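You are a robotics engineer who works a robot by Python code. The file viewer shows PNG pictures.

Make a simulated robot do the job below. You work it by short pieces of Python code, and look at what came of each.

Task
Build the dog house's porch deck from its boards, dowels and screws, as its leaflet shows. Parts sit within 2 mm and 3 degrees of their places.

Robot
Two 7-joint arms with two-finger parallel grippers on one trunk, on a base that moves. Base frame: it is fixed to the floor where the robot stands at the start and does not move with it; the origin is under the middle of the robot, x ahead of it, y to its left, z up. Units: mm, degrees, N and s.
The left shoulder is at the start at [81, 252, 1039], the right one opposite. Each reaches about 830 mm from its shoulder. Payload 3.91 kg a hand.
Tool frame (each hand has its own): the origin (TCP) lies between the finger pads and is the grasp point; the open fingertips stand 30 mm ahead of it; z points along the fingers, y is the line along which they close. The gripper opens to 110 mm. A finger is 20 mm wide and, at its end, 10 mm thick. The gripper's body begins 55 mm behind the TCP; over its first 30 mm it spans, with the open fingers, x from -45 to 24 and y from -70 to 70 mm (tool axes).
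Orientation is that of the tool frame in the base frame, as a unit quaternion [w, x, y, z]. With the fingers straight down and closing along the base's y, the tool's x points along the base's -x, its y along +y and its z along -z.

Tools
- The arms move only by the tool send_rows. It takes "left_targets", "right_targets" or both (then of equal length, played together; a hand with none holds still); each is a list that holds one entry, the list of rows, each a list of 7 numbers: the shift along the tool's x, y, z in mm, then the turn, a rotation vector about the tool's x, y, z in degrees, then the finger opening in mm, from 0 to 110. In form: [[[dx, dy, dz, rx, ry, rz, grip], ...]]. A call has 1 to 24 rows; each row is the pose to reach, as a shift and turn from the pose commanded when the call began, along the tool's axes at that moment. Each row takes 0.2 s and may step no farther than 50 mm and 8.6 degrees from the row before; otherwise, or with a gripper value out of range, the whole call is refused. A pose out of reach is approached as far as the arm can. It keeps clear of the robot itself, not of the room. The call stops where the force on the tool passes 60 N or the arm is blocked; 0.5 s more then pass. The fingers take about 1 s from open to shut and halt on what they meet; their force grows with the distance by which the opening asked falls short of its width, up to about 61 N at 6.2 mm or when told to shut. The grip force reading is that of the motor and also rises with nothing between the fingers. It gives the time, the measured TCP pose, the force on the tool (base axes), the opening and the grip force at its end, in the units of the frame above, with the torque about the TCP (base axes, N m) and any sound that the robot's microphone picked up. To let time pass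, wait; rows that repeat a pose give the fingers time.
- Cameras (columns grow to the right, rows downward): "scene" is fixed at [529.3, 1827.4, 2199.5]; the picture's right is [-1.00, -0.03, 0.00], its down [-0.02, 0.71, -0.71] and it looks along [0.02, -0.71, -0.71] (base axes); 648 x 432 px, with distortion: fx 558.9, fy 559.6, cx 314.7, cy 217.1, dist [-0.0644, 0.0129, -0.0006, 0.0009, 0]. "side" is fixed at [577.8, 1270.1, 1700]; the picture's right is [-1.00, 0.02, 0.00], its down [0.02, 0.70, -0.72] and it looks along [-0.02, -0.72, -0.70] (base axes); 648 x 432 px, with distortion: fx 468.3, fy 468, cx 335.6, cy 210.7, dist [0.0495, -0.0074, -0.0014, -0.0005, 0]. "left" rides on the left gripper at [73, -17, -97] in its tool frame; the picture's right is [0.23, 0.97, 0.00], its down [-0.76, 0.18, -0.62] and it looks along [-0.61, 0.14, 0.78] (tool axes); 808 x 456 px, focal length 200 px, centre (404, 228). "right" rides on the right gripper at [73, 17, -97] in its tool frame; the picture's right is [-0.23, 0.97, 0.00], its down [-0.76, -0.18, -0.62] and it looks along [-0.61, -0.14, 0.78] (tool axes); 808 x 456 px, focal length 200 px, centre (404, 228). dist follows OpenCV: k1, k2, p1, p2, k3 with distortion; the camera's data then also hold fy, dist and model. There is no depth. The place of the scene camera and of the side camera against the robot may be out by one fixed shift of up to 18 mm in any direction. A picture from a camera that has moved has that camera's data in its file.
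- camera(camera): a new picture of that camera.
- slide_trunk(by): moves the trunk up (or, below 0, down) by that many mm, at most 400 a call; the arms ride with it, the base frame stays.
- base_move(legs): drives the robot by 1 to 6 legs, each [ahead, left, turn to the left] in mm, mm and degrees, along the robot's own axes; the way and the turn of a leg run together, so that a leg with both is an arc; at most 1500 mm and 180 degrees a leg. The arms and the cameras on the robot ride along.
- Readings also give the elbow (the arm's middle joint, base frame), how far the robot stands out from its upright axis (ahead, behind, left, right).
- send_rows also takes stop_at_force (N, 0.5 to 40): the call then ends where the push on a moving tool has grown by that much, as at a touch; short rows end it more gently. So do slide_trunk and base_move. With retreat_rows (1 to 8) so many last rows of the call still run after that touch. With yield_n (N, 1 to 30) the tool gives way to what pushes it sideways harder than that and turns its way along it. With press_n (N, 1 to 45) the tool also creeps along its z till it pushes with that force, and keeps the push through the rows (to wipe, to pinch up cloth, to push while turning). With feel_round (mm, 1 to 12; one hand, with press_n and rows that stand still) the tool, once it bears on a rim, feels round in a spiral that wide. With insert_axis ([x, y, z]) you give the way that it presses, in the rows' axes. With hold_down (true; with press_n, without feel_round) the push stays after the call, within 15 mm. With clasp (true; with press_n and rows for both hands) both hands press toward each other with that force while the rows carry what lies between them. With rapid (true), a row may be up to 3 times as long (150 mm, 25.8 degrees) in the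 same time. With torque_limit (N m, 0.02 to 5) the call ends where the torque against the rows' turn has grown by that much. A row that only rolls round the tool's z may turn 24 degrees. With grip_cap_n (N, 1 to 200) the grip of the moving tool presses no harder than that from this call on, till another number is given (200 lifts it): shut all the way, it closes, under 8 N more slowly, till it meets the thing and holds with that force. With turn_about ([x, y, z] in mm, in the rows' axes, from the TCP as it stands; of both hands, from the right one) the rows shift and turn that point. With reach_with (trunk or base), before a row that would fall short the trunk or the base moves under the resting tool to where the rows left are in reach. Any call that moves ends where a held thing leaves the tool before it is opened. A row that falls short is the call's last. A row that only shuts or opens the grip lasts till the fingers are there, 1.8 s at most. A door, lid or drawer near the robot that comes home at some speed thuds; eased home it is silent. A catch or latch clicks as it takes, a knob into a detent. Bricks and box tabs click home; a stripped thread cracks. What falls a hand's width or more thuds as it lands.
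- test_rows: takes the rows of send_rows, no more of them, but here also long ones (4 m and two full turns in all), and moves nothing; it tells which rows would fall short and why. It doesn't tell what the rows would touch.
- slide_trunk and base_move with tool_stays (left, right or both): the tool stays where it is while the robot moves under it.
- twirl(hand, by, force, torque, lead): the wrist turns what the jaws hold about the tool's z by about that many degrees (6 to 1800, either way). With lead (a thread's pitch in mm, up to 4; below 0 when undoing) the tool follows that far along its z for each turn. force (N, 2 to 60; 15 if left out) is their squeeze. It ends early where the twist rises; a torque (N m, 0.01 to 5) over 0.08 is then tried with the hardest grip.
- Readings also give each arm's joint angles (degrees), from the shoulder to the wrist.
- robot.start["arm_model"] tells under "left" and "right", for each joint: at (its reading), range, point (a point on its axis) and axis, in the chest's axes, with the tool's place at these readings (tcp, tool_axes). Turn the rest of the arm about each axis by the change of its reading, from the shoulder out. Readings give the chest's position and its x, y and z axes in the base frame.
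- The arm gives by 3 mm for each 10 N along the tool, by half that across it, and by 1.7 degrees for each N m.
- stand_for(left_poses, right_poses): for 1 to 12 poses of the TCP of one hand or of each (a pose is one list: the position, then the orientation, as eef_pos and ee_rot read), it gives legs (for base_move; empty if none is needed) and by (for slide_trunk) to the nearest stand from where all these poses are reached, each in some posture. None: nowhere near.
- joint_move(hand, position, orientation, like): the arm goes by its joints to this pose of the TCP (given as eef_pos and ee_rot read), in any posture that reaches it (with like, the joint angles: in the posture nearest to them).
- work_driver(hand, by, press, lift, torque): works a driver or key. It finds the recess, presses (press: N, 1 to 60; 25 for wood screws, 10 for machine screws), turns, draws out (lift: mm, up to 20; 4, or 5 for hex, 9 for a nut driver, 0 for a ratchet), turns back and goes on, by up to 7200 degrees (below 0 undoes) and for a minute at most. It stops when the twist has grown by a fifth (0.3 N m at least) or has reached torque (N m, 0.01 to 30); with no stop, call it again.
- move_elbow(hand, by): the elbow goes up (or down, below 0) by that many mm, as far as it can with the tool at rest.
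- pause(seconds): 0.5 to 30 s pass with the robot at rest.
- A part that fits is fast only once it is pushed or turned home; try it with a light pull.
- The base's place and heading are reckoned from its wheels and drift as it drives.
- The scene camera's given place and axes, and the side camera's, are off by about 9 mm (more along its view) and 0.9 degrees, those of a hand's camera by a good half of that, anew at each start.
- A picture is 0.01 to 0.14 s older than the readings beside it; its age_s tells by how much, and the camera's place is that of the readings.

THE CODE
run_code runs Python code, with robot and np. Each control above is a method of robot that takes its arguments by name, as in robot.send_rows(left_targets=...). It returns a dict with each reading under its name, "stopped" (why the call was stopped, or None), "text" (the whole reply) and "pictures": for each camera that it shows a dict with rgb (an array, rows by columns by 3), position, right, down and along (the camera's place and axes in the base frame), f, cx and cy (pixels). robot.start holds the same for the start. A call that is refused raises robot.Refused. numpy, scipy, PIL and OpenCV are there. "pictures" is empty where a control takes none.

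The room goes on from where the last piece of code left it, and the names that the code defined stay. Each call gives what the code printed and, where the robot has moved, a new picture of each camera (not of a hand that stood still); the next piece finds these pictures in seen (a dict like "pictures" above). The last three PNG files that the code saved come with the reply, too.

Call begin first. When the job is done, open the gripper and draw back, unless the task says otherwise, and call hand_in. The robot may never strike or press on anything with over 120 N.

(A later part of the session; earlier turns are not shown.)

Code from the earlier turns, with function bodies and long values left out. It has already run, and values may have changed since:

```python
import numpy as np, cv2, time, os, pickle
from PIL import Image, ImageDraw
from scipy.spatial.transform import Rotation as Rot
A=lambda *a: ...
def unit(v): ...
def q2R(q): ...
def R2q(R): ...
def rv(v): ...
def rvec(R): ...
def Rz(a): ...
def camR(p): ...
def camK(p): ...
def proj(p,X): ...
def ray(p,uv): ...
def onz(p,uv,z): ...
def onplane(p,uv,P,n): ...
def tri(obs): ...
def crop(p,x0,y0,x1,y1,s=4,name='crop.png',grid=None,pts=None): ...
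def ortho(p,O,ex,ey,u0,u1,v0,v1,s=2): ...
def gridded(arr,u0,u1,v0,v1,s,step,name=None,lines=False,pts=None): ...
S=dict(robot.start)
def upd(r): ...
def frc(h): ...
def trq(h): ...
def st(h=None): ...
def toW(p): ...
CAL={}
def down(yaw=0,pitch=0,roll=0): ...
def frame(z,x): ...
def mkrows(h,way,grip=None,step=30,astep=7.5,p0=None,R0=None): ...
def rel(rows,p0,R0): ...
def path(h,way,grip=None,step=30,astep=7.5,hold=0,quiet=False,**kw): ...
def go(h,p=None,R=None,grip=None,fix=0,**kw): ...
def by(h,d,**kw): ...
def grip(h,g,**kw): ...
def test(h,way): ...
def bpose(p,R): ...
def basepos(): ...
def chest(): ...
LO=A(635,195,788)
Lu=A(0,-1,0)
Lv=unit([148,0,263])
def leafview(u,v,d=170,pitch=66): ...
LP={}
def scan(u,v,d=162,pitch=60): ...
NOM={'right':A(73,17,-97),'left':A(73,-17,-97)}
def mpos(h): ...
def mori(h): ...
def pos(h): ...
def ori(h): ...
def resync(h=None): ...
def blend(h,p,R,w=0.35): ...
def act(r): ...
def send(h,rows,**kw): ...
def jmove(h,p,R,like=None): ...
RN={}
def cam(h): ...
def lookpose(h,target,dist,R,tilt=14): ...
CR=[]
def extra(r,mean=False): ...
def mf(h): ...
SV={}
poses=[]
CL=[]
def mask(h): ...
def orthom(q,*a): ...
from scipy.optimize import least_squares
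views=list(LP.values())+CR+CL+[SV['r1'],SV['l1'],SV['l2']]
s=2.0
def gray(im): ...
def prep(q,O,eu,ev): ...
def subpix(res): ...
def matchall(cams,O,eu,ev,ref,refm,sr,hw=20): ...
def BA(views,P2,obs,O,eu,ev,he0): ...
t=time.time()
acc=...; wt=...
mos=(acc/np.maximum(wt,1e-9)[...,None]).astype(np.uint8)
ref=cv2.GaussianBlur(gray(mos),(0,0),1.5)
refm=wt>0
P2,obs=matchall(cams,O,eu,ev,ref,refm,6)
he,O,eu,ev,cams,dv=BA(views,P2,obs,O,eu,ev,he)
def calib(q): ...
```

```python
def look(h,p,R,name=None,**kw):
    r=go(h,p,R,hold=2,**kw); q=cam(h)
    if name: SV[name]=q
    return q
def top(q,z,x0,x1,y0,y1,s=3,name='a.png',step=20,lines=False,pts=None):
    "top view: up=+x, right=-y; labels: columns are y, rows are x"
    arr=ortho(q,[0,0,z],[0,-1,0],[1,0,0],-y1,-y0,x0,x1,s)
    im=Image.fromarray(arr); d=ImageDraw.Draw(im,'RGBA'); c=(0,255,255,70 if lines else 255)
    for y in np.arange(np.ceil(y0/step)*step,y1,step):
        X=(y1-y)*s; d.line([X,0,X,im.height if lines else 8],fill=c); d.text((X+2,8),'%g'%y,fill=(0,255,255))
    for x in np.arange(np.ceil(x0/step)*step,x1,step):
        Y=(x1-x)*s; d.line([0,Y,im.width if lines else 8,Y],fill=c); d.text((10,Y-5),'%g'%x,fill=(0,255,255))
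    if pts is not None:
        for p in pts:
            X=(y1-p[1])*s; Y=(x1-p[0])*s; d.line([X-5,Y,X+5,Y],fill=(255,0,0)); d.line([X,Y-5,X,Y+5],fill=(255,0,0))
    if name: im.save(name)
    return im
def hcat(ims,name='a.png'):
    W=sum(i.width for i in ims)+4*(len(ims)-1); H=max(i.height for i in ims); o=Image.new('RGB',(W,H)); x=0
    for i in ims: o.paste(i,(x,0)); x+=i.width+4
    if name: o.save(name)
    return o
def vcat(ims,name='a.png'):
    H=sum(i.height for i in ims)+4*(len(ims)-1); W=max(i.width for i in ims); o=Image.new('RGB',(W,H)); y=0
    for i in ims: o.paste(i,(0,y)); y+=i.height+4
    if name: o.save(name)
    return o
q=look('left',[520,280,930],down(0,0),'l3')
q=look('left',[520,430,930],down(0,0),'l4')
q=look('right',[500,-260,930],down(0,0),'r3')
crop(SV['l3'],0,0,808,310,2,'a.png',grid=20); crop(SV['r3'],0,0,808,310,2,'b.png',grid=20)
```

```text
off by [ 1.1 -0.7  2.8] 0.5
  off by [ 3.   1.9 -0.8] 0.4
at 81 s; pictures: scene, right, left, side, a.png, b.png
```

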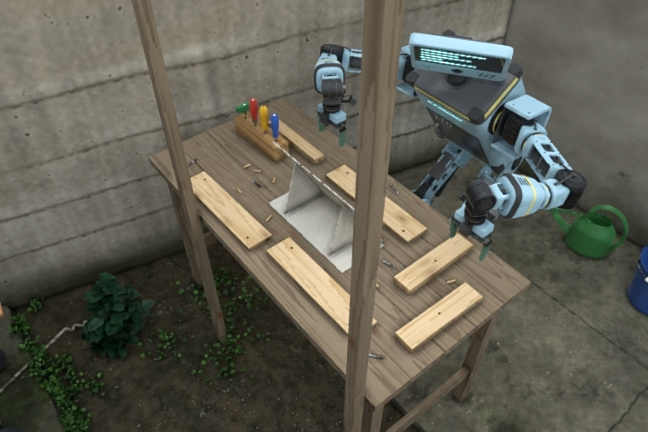

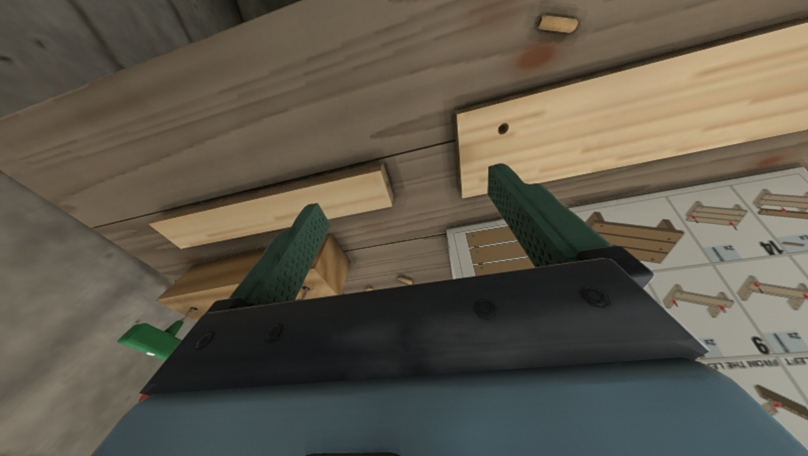

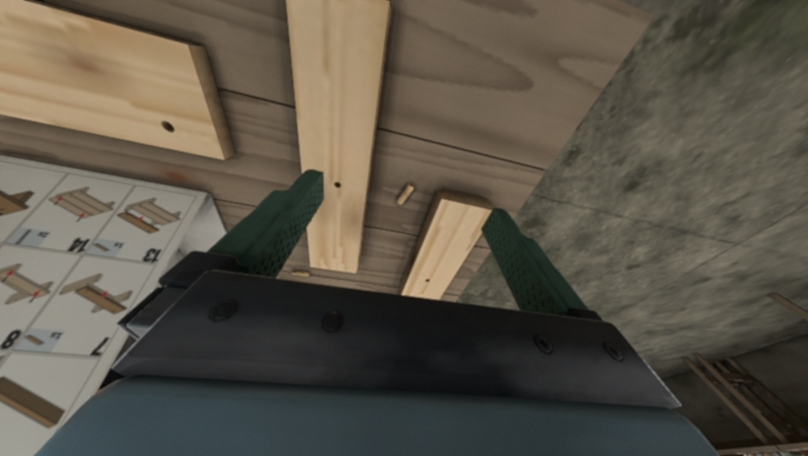

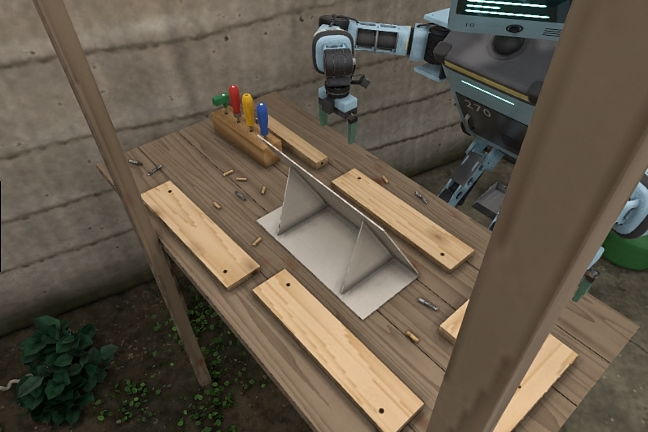

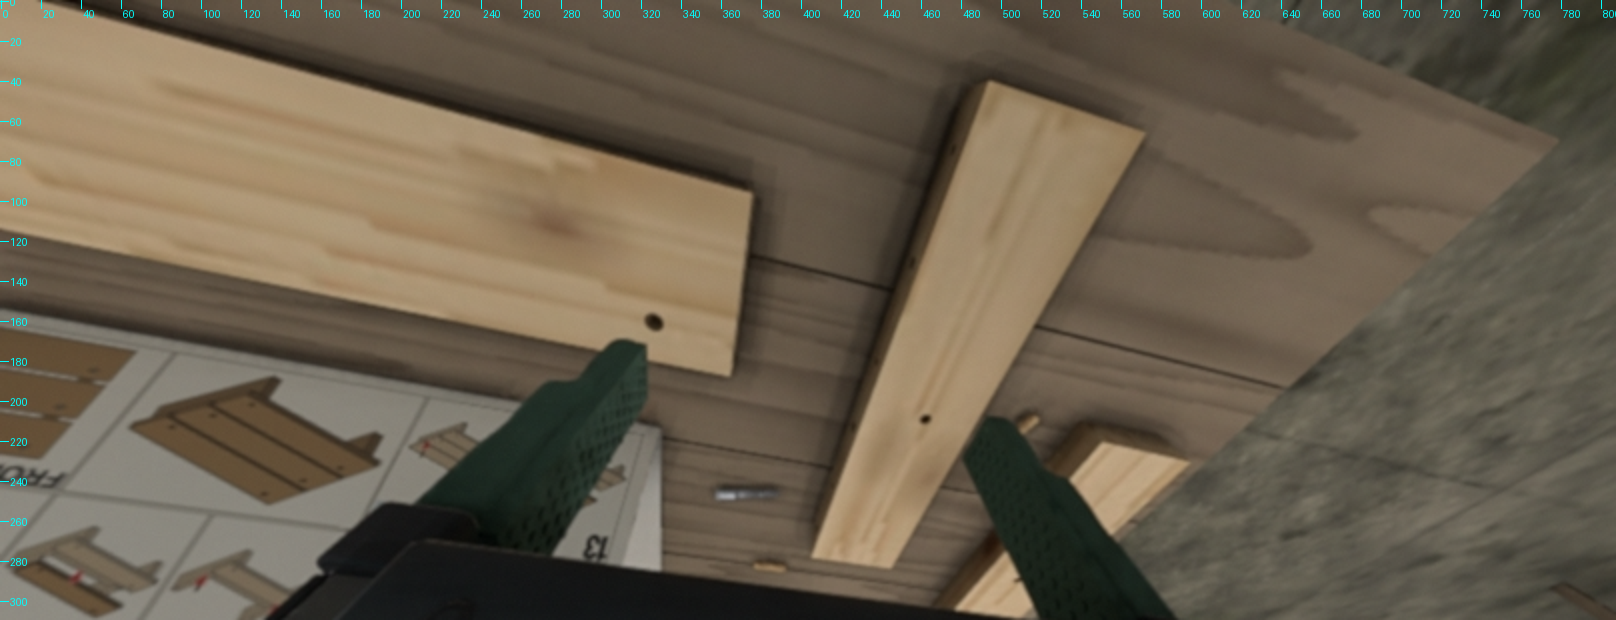

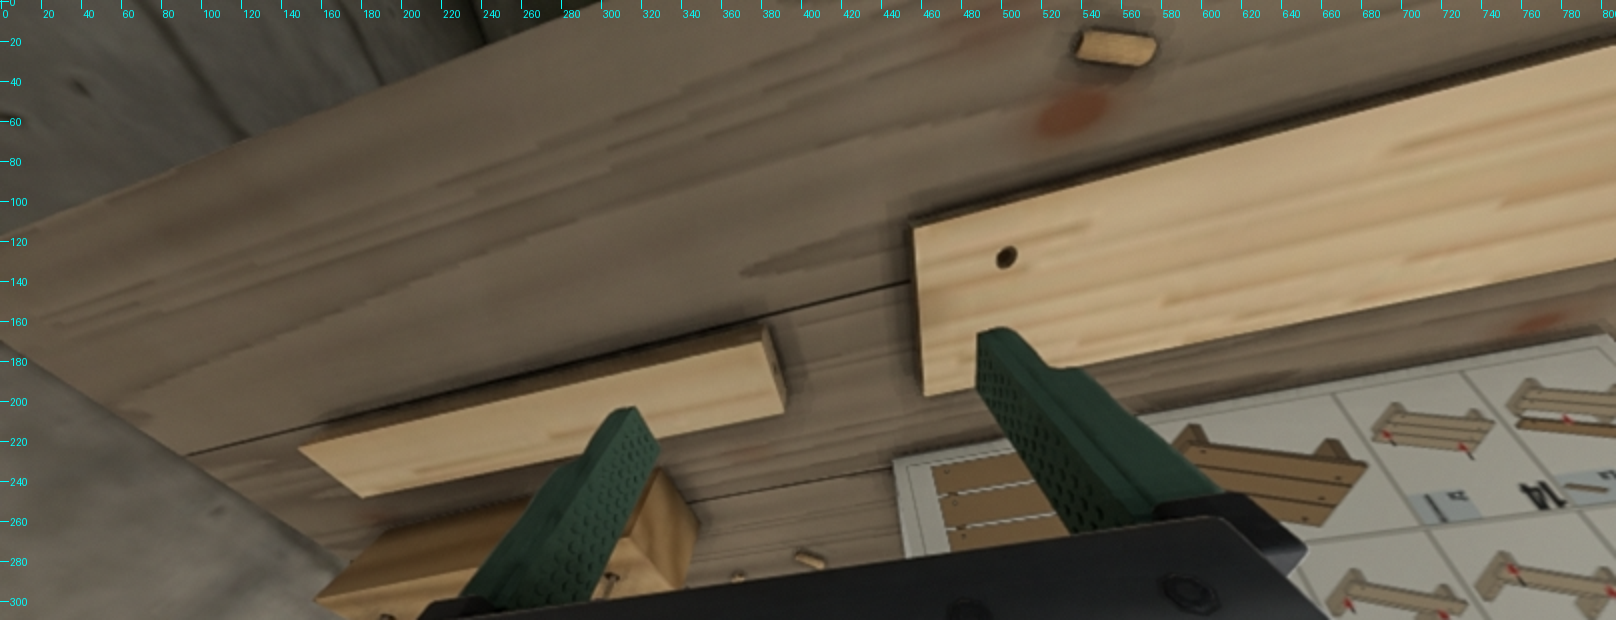

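```python
from scipy.ndimage import map_coordinates
def fingermask(q):
    "1 where the picture is free of the hand itself"
    if 'mask' in q: return q['mask']
    h=q['hand']; m=np.ones((456,808),np.uint8); w=q['w']/2
    body={'right':[(60,456),(128,388),(200,305),(228,293),(610,252),(662,270),(715,350),(808,440),(808,456)],'left':[(20,456),(110,365),(112,318),(180,262),(205,264),(622,314),(690,405),(735,456)]}[h]
    cv2.fillPoly(m,[np.array(body,np.int32)],0)
    for sg in(1,-1):
        for (z0,z1,t0,t1,hw) in((31,5,11,13,11),(8,-45,19,22,13),(-40,-60,28,28,18)):
            P=[[x,sg*y,z] for x in(-hw,hw) for z,t in((z0,t0),(z1,t1)) for y in(w-1,w+t)]
            uv=proj(q,q['tp']+A(P)@q['tR'].T); cv2.fillConvexPoly(m,cv2.convexHull(uv.astype(np.int32)),0)
    q['mask']=cv2.erode(m,np.ones((5,5))); return q['mask']
def lin(q):
    if 'g' not in q: q['g']=cv2.GaussianBlur(q['rgb'].astype(np.float32),(0,0),0.6)
    return q['g']
def edgeobs(q,a,b,sr,sign=0,n=None,ch=(0.5,0.5,0),minc=4):
    "edge points near the picture of 3D segment a-b; sign=+1: brighter on the left-hand side (picture normal)"
    L=np.linalg.norm(proj(q,b)[0]-proj(q,a)[0]); n=n or int(np.clip(L/4,5,60))
    ts=np.linspace(0.06,0.94,n); X=a+(b-a)*ts[:,None]; uv=proj(q,X); d=proj(q,X+unit(b-a)*0.5)-uv; d/=np.maximum(np.linalg.norm(d,axis=1,keepdims=True),1e-9); nn=np.stack([-d[:,1],d[:,0]],1)
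    g=lin(q)@A(ch); m=fingermask(q) if 'hand' in q else np.ones(g.shape); out=[]; ks=np.arange(-sr,sr+.01,0.25)
    for t,p,dd,nv in zip(ts,uv,d,nn):
        if not(4<p[0]<g.shape[1]-4 and 4<p[1]<g.shape[0]-4) or not m[int(p[1]),int(p[0])]: continue
        P=p+ks[:,None,None]*nv+np.array([-1,0,1])[None,:,None]*dd
        f=lambda P: map_coordinates(g,[P[...,1],P[...,0]],order=1,mode='nearest').mean(1)
        gr=f(P+0.7*nv)-f(P-0.7*nv); gr=np.abs(gr) if sign==0 else gr*sign
        k=gr.argmax()
        if gr[k]<minc or k in(0,len(ks)-1): continue
        lo,hi=max(k-4,0),min(k+5,len(ks)); w=np.maximum(gr[lo:hi]-0.6*gr[k],0); kk=(ks[lo:hi]*w).sum()/w.sum()
        out.append((t,p+kk*nv,nv))
    return out
def fitsegs(segf,x0,views,sig,srs=(8,4,2,2),show=None,quiet=False,**kw):
    "segf(x,q)-> list of (a,b,inside point or None); sig: prior sd (0 = fixed)"
    x=A(x0).copy(); sig=A(sig); fr=sig>0
    for sr in srs:
        ob=[]
        for vi,q in enumerate(views):
            for si,(a,b,c) in enumerate(segf(x,q)):
                sg=0
                if c is not None:
                    m=(a+b)/2; pm=proj(q,m)[0]; d=proj(q,m+unit(b-a))[0]-pm; sg=np.sign((proj(q,m+unit(c-m))[0]-pm)@A(-d[1],d[0]))
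                e=edgeobs(q,a,b,sr,sg,**kw)
                if e: ob.append((vi,si,A([o[0] for o in e]),A([o[1] for o in e]),A([o[2] for o in e])))
        def res(y):
            xx=x.copy(); xx[fr]=y; sg=[segf(xx,q) for q in views]; o=[]
            for vi,si,t,p,nv in ob:
                a,b,_=sg[vi][si]; o.append(((proj(views[vi],a+(b-a)*t[:,None])-p)*nv).sum(1))
            return np.concatenate(o+[(y-A(x0)[fr])/sig[fr]*0.5])
        r=least_squares(res,x[fr],loss='cauchy',f_scale=max(0.4,sr/5),diff_step=None,x_scale=1.0); x[fr]=r.x
    e=r.fun[:-fr.sum()]
    if not quiet: print('fit',x.round(2),'n',len(e),'med',np.median(np.abs(e)).round(2),'inl',(np.abs(e)<1).mean().round(2))
    if show:
        ims=[]
        for q in views:
            im=Image.fromarray(q['rgb'][:330]).resize((1616,660),Image.BICUBIC); d=ImageDraw.Draw(im)
            for a,b,_ in segf(x,q):
                uv=(proj(q,a+(b-a)*np.linspace(0,1,40)[:,None])+.5)*2
                for u,v in uv: d.point([u,v],fill=(255,0,0)); d.point([u+1,v],fill=(255,0,0))
            ims.append(im)
        vcat(ims,show)
    return x
def rect(x,q=None):
    "x: cx,cy,z,yaw,length,width"
    c=A(x[:3]); u=Rz(x[3])@A(1,0,0)*x[4]/2; v=Rz(x[3])@A(0,1,0)*x[5]/2
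    P=[c+u+v,c-u+v,c-u-v,c+u-v]; return [(P[i],P[(i+1)%4],c) for i in range(4)]
def blob(q,X,n=(0,0,1),r=5,sr=4,show=False):
    "centre of a dark round hole near X on the plane with normal n -> point, diameter, picture point"
    n=unit(n); e1=unit(np.cross(n,[0,1,0]) if abs(n[1])<0.9 else np.cross(n,[1,0,0])); e2=np.cross(n,e1); s=6; R=r+sr+4
    g=cv2.cvtColor(ortho(q,X,e1,e2,-R,R,-R,R,s),cv2.COLOR_RGB2GRAY).astype(np.float32)
    yy,xx=np.mgrid[:g.shape[0],:g.shape[1]]; U=xx/s-R; V=R-yy/s
    gb=cv2.GaussianBlur(g,(0,0),s*r/2.5); gb[np.hypot(U,V)>sr]=1e9; k=np.unravel_index(gb.argmin(),g.shape); c=A(U[k],V[k])
    for it in range(4):
        rr=np.hypot(U-c[0],V-c[1]); bg=np.median(g[(rr>r+1.5)&(rr<r+3.5)]); fg=np.percentile(g[rr<r],25)
        w=np.clip(((bg-g)/(bg-fg+1e-6)-0.2)/0.5,0,1)*(rr<r+2); c=A((U*w).sum(),(V*w).sum())/w.sum()
    P=A(X)+e1*c[0]+e2*c[1]
    return P,2*np.sqrt(w.sum()/np.pi)/s,proj(q,P)[0]
print(tri([(SV['l3'],(326.5,160.5)),(SV['l4'],(167,126)),(SV['l2'],(243.5,70.5)),(SV['l1'],(278,119))]))
print(tri([(SV['l3'],(462,209)),(SV['l4'],(337.5,184.5)),(SV['l2'],(379,125.5)),(SV['l1'],(388.5,160.5))]))
print(tri([(SV['r3'],(503,128.5)),(SV['r1'],(527.5,56.5))]))
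print('rail',tri([(SV['r3'],(380,170)),(SV['r1'],(428,95))]),tri([(SV['r3'],(149,224)),(SV['r1'],(225,149))]),tri([(SV['r3'],(391,206)),(SV['r1'],(431,129))]))
print('tab',tri([(SV['l3'],(778,70)),(SV['l1'],(620,44)),(SV['l4'],(651,16))]))
print('bear',tri([(SV['l3'],(494,39)),(SV['l1'],(376,25))]),tri([(SV['l3'],(572,65)),(SV['l1'],(440,44))]),tri([(SV['l3'],(405,278)),(SV['l1'],(360,220))]))
```

```text
(array([551.4 , 194.39, 798.04]), [0.4, 1.2, 1.0, 0.2])
(array([572.04, 362.53, 807.41]), [0.3, 0.6, 0.9, 0.3])
(array([ 502.18, -159.31,  803.7 ]), [0.1, 0.1])
rail (array([ 511.86, -287.75,  812.74]), [0.2, 0.2]) (array([ 513.59, -614.67,  807.4 ]), [0.7, 0.6]) (array([ 558.02, -288.86,  812.5 ]), [0.3, 0.3])
tab (array([375.71, 599.8 , 781.97]), [1.3, 0.8, 2.0])
bear (array([421.24, 323.51, 808.11]), [0.7, 0.6]) (array([420.35, 393.89, 807.29]), [0.2, 0.1]) (array([727.02, 326.27, 804.93]), [0.2, 0.1])
at 81 s; pictures: none, as the robot has not moved
```

```python
for nm in ('l1','l2','l3','l4'):
    print(nm,blob(SV[nm],A(550,194,801))[:2],blob(SV[nm],A(571,362.5,811),r=4)[:2], SV[nm]['tp']-SV[nm]['mp'])
for nm in ('r1','r3'): print(nm,blob(SV[nm],A(503,-159,801))[:2])
vs=[SV[k] for k in('l1','l2','l3','l4','r1','r3')]+CR[:4]+CL[:4]
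x=fitsegs(rect,[527,18,801,90,440,97],vs,[9,9,9,3,9,9]); B3=x
x=fitsegs(rect,[573,360,808,0.4,305,70],[SV[k] for k in('l1','l2','l3','l4')],[9,9,9,3,9,9],show='a.png'); BE1=x
x=fitsegs(rect,[535,-451,811,90,325,46],[SV['r1'],SV['r3']]+CR[:2],[9,9,9,3,9,9],show='b.png'); RL=x
```

```text
l1 (array([549.78, 196.71, 801.  ]), np.float32(9.58701)) (array([569.91, 362.73, 811.  ]), np.float32(7.2428856)) [-1.54 -0.01 -0.41]
l2 (array([551.53, 196.04, 801.  ]), np.float32(9.671798)) (array([571.79, 362.32, 811.  ]), np.float32(7.2128654)) [ 0.2  -0.31 -0.2 ]
l3 (array([550.33, 195.81, 801.  ]), np.float32(9.74511)) (array([570.27, 361.77, 811.  ]), np.float32(7.085661)) [-0.14 -0.43 -0.12]
l4 (array([549.02, 197.85, 801.  ]), np.float32(9.641839)) (array([569.19, 362.65, 811.  ]), np.float32(7.0037975)) [-0.03 -0.32 -0.21]
r1 (array([ 502.67, -158.43,  801.  ]), np.float32(9.696975))
r3 (array([ 502.97, -158.39,  801.  ]), np.float32(9.875735))
fit [526.98  18.9  799.16  90.11 441.79  95.37] n 665 med 0.28 inl 0.86
fit [571.34 359.35 809.2    0.33 300.55  70.58] n 480 med 0.14 inl 1.0
fit [ 532.5  -442.39  817.44   89.87  311.58   46.48] n 217 med 0.15 inl 0.96
at 81 s; pictures: none, as the robot has not moved
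```

```python
q=look('right',[470,-380,960],down(0,25),'r4')
q=look('right',[500,-500,980],down(0,15),'r5')
q=look('right',[490,-230,880],down(-60,35),'r6')
st('right')
vs=[SV[k] for k in('r1','r3','r4','r5','r6')]
RL=fitsegs(rect,[535,-448,810,90,320,48],vs,[9,9,9,3,9,9])
crop(SV['r4'],150,0,650,330,3,'a.png',grid=20)
```

```text
off by [-2.6 -0.7 -1.4] 0.3
  off by [3.2 3.  2.2] 0.5
  off by [ 0.9 -3.9 -3.5] 0.5
R p [ 491.4 -233.9  876.9] z [ 0.282 -0.498 -0.82 ] y [ 0.869  0.494 -0.002] w 110.0 gf 0.0 F [-0.1 -0.2  0.4] T [0.01 0.03 0.01] j [ 134   38 -103  120 -108  108  -41] elb [ 359. -435. 1082.]
fit [ 535.45 -450.16  809.37   89.82  323.85   47.95] n 568 med 0.13 inl 0.99
at 87 s; pictures: scene, right, side, a.png
```

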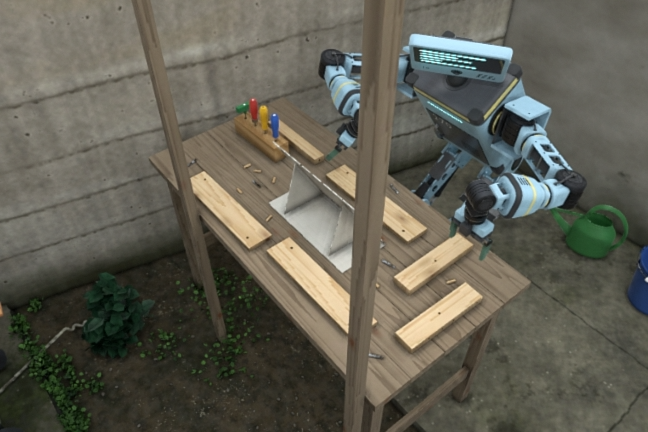

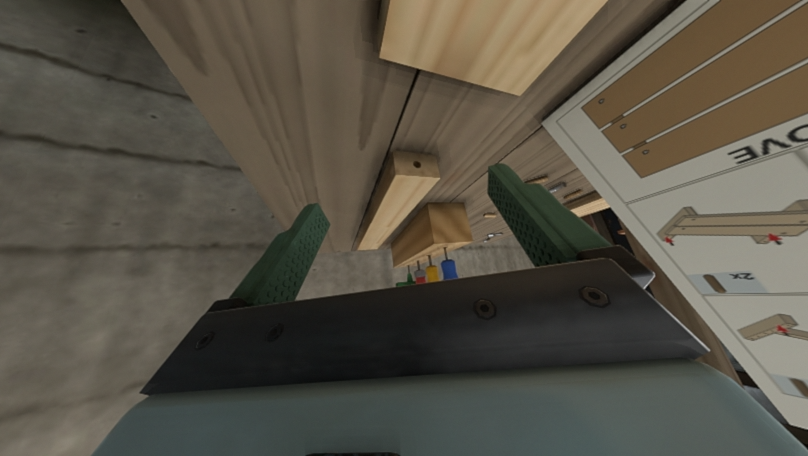

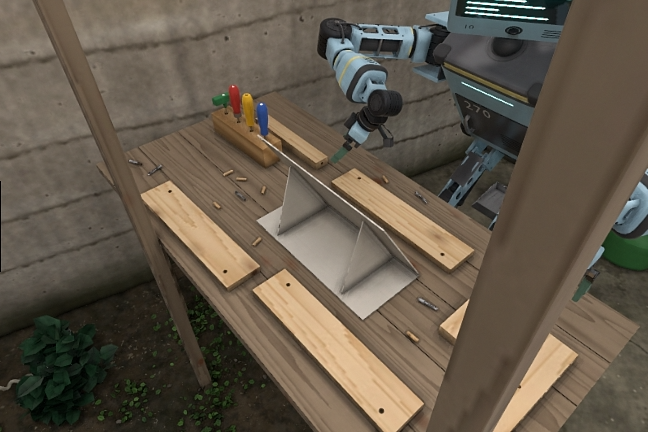

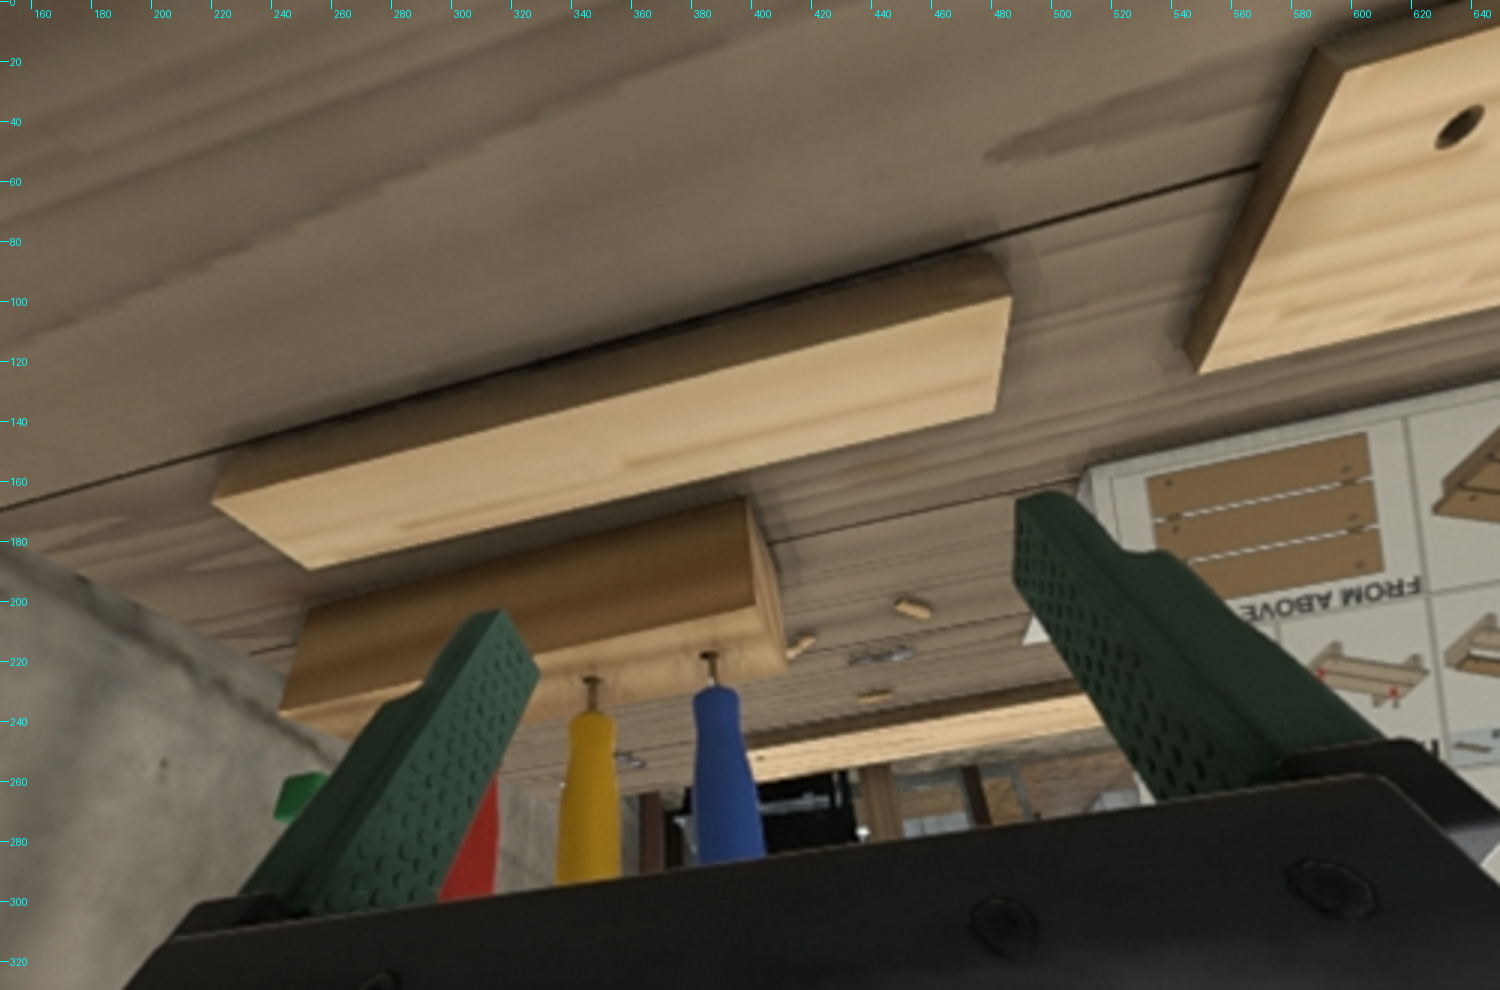

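```python
ZT=781.3
q=SV['r6']
e=A(RL[0],RL[1],0)+Rz(RL[3])@A(162,0,0)
i1=gridded(ortho(q,[e[0],e[1],0],[1,0,0],[0,0,1],-35,35,772,818,10),-35,35,772,818,10,5,lines=True)
print(blob(q,A(e[0],e[1],795),n=(0,1,0),r=4))
i2=top(SV['r3'],ZT+4,410,460,-145,-85,10,None,5,True)
hcat([i1,i2],'a.png')
q=look('left',[450,20,880],down(0,0),'l5',fix=1)
top(q,ZT+4,390,460,-140,60,7,'b.png',10)
st('left')
```

```text
(array([ 536.52, -288.17,  794.62]), np.float32(8.428085), array([416.57, 163.59]))
L p [449.4  19.8 879.6] z [ 0.     0.004 -1.   ] y [-0.     1.     0.004] w 109.8 gf 0.1 F [-0.2 -0.1  0.7] T [-0.01  0.02  0.01] j [127  18 -88 105 -86  92 -92] elb [ 403.  325. 1059.]
at 91 s; pictures: scene, left, side, a.png, b.png
```

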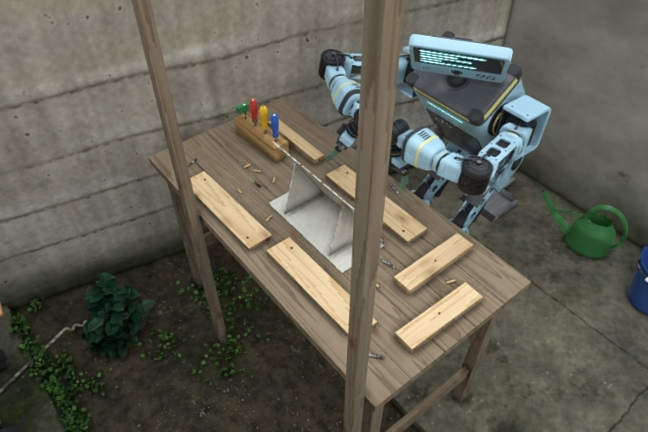

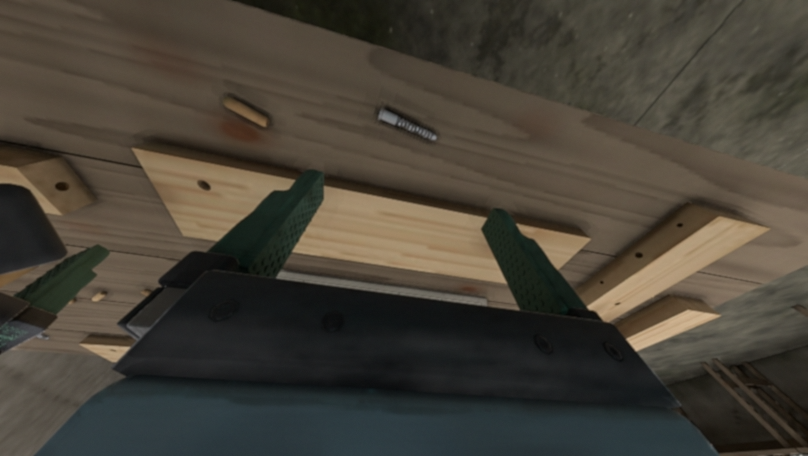

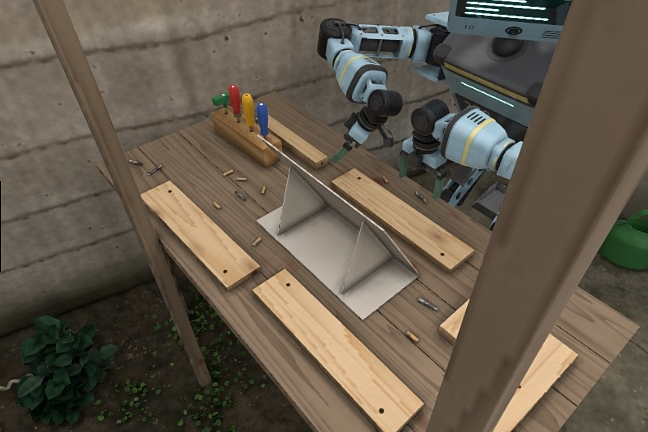

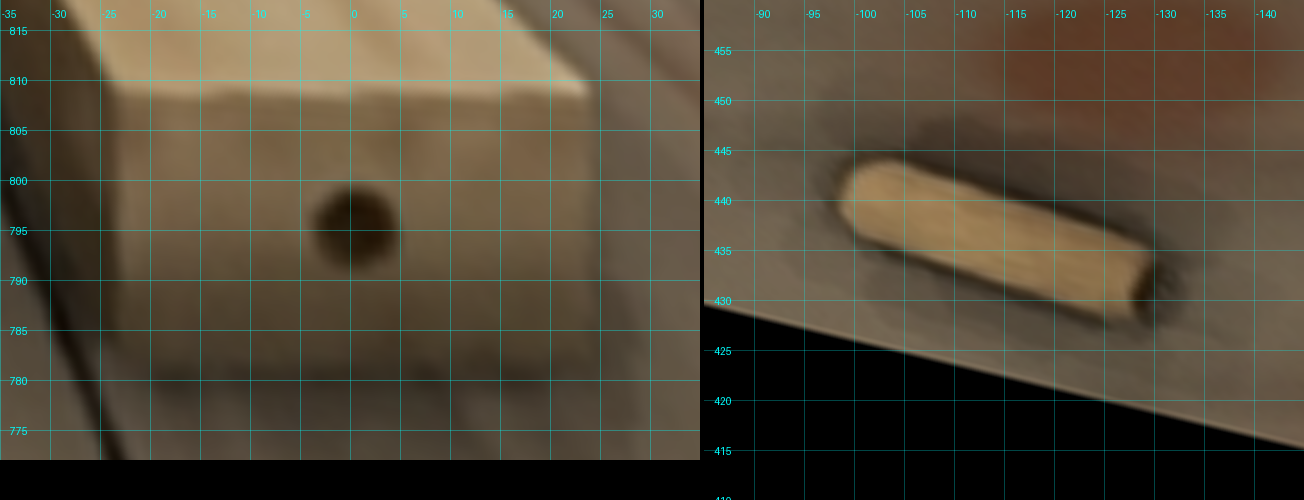

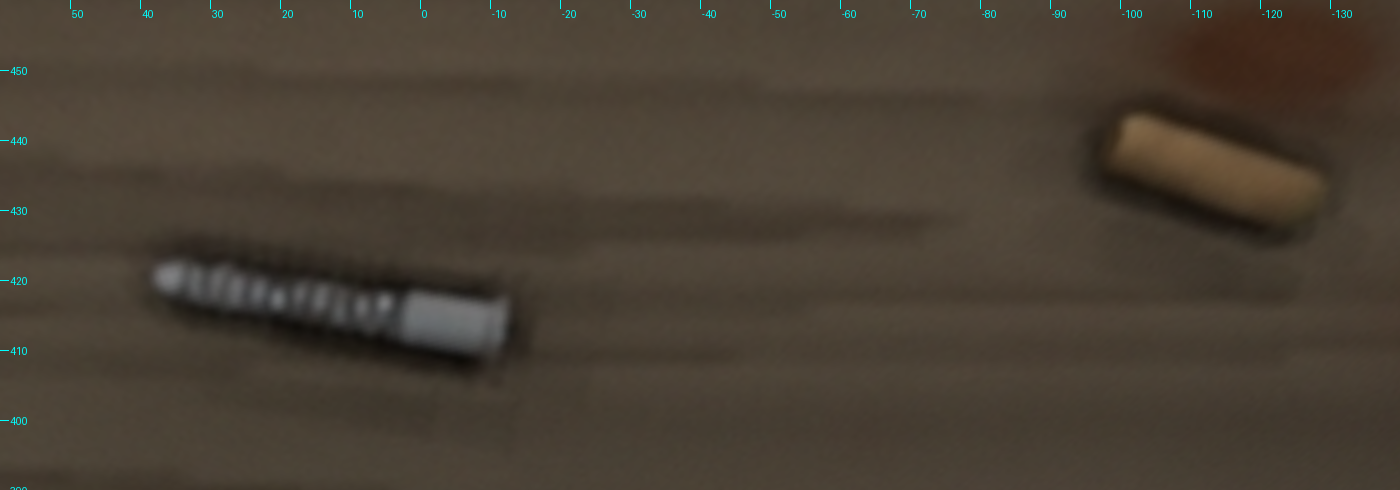

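```python
def bp(p,R):
    P,Q=bpose(p,R); return P+Q
def stand(**kw):
    r=robot.stand_for(**{h+'_poses':[bp(*x) for x in v] for h,v in kw.items()}); return extra(r)
print('B1',stand(left=[([927,200,815],down(90))]))
print('B1 -90',stand(left=[([927,200,815],down(-90))]))
print('B2',stand(right=[([972,-290,815],down(90))]))
print('screw',stand(right=[([960,-685,812],down(0))]))
print('dowel',stand(right=[([760,-400,812],down(0))]))
print('dowel tilt',stand(right=[([760,-400,812],down(0,45))]))
r=go('left',[470,300,980],down(0,0)); r=go('right',[470,-300,980],down(0,0))
SD=cam('side'); SC=cam('scene')
hcat([crop(SD,380,0,580,260,4,None),crop(SC,380,0,580,260,4,None)],'a.png')
print(S['stands out'],chest())
```

```text
B1 legs: [[375.0, 0.0, 0.0]] | by: 100.0
B1 -90 legs: [[375.0, 0.0, 0.0]] | by: 100.0
B2 legs: [[375.0, 0.0, 0.0], [0.0, 0.0, 15.0]] | by: 100.0
screw legs: [[375.0, -300.0, 0.0], [0.0, 0.0, 15.0]] | by: 100.0
dowel legs: [[225.0, 0.0, 0.0]] | by: 0.0
dowel tilt legs: [[75.0, 0.0, 0.0]] | by: 0.0
  off by [-1.3  4.4  1.9] 0.4
[522.0, 316.0, 591.0, 590.0] (array([  64.57,   -0.08, 1044.7 ]), array([[ 0.83, -0.  ,  0.56],
       [ 0.  ,  1.  ,  0.  ],
       [-0.56, -0.  ,  0.83]]))
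at 96 s; pictures: scene, right, left, side, a.png
```

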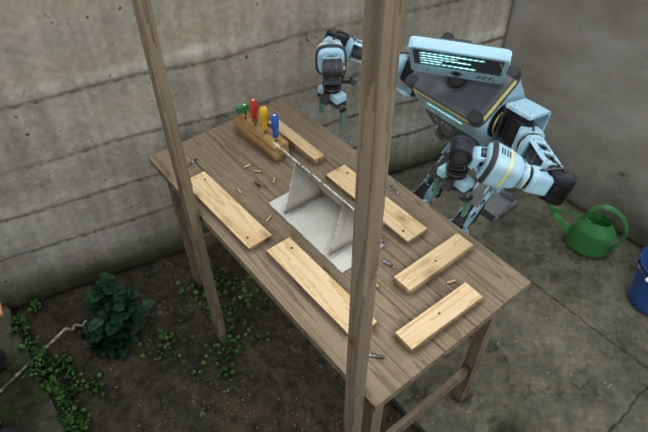

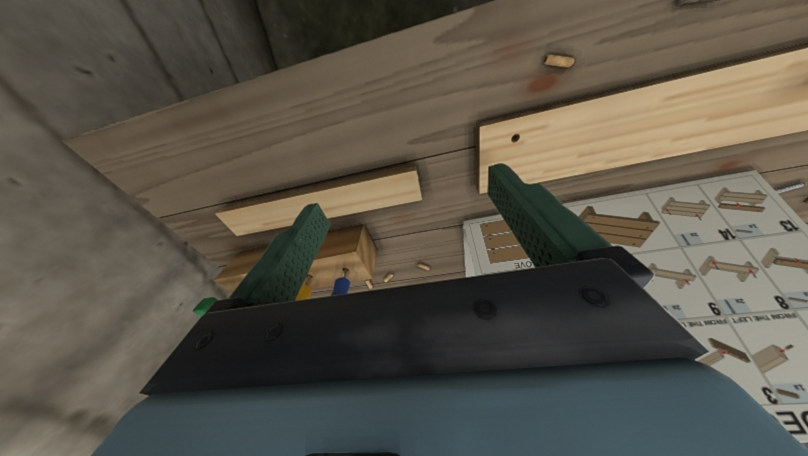

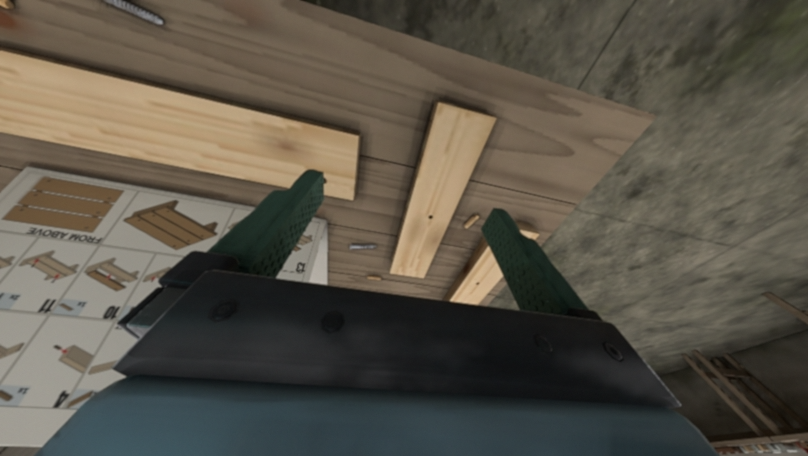

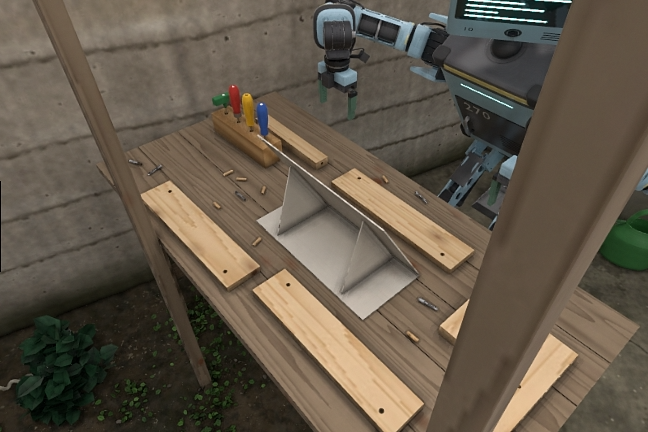

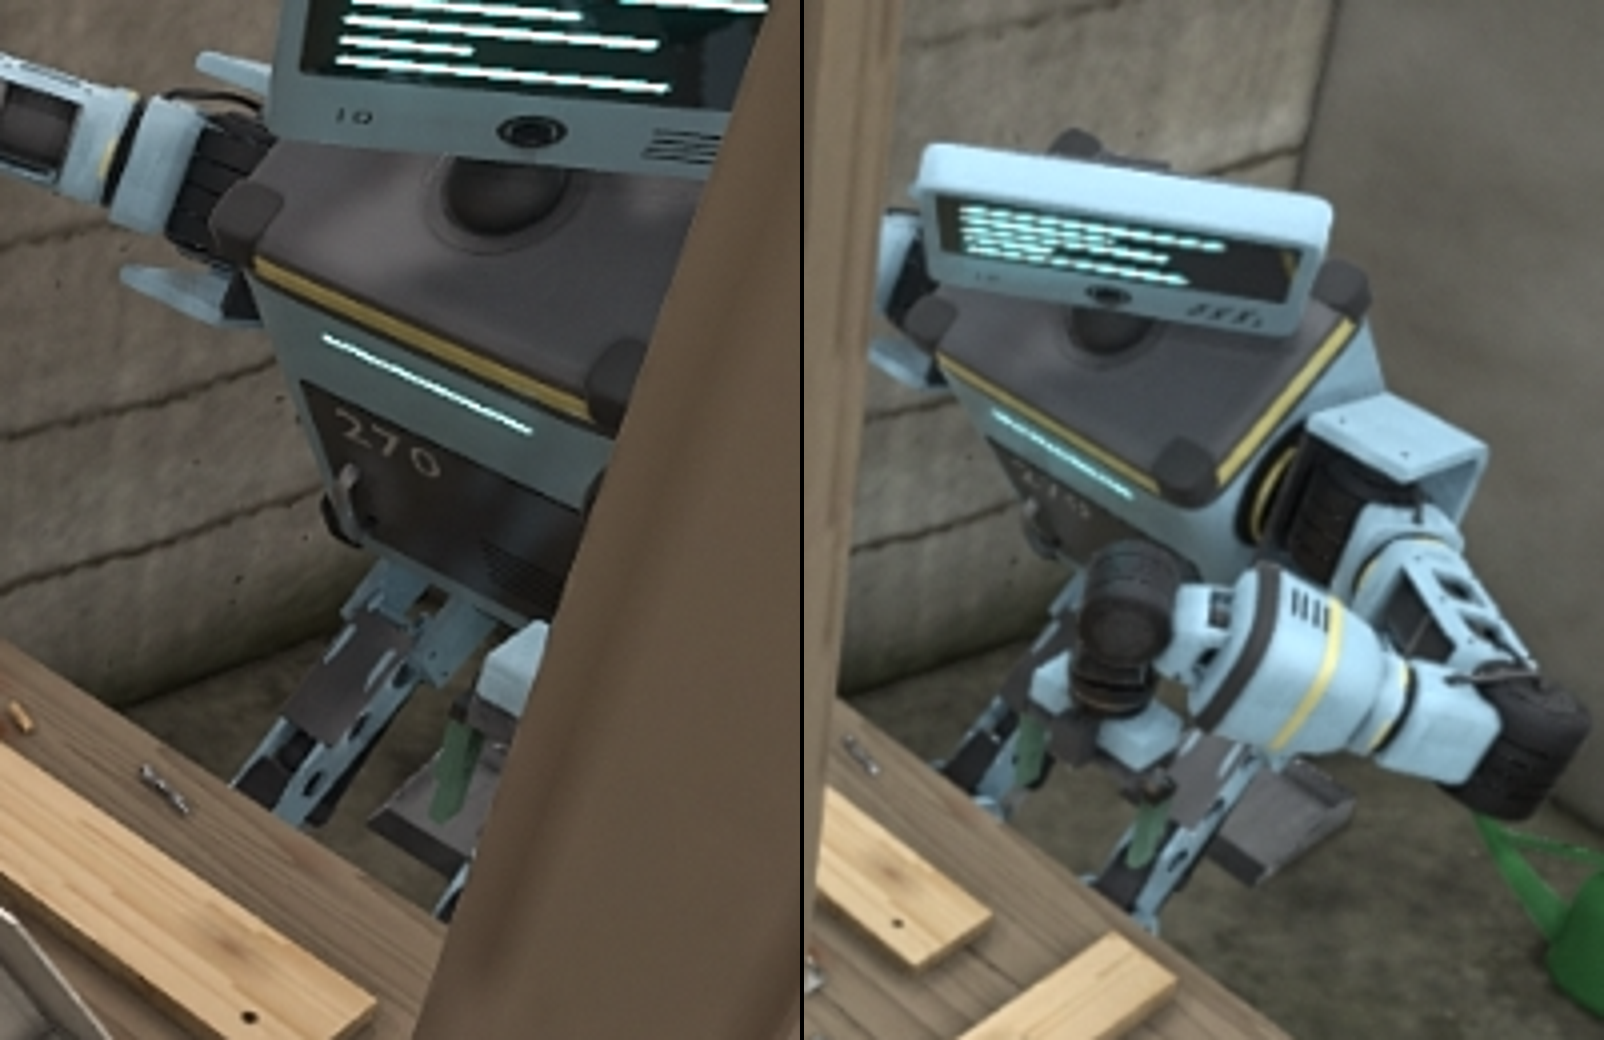

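```python
q=look('right',[400,-420,960],down(90,0),'body1')
q2=look('right',[380,-420,930],down(135,30),'body2')
st('right')
Image.fromarray(np.vstack([q['rgb'][::-1,::-1],q2['rgb'][::-1,::-1]])).resize((1212,1368)).save('a.png')
gridded(ortho(q2,[0,-130,0],[1,0,0],[0,0,1],-400,600,0,1300,0.8),-400,600,0,1300,0.8,100,'b.png',True)
```

```text
[right hand out of reach, approached as far as the arm can: row 6 (row 6: joint 6, 7 at its end (1 is at the shoulder); short by 5.0 mm and 3.0 degrees)]
  off by [36.2 64.1 11.7] 47.7
  [right hand out of reach, approached as far as the arm can: row 1 (row 1: joint 6, 7 at its end (1 is at the shoulder); short by 7.0 mm and 7.0 degrees)]
  off by [54.8 64.7 40.9] 95.9
R p [ 434.8 -355.1  971.1] z [ 0.     0.002 -1.   ] y [-0.679  0.735  0.001] w 110.0 gf 0.0 F [ 0.  -0.4 -0.6] T [-0.03 -0.03  0.  ] j [ 118   68  -58  116  -80  114 -173] elb [ 234. -549. 1027.]
at 98 s; pictures: scene, right, side, a.png, b.png
```

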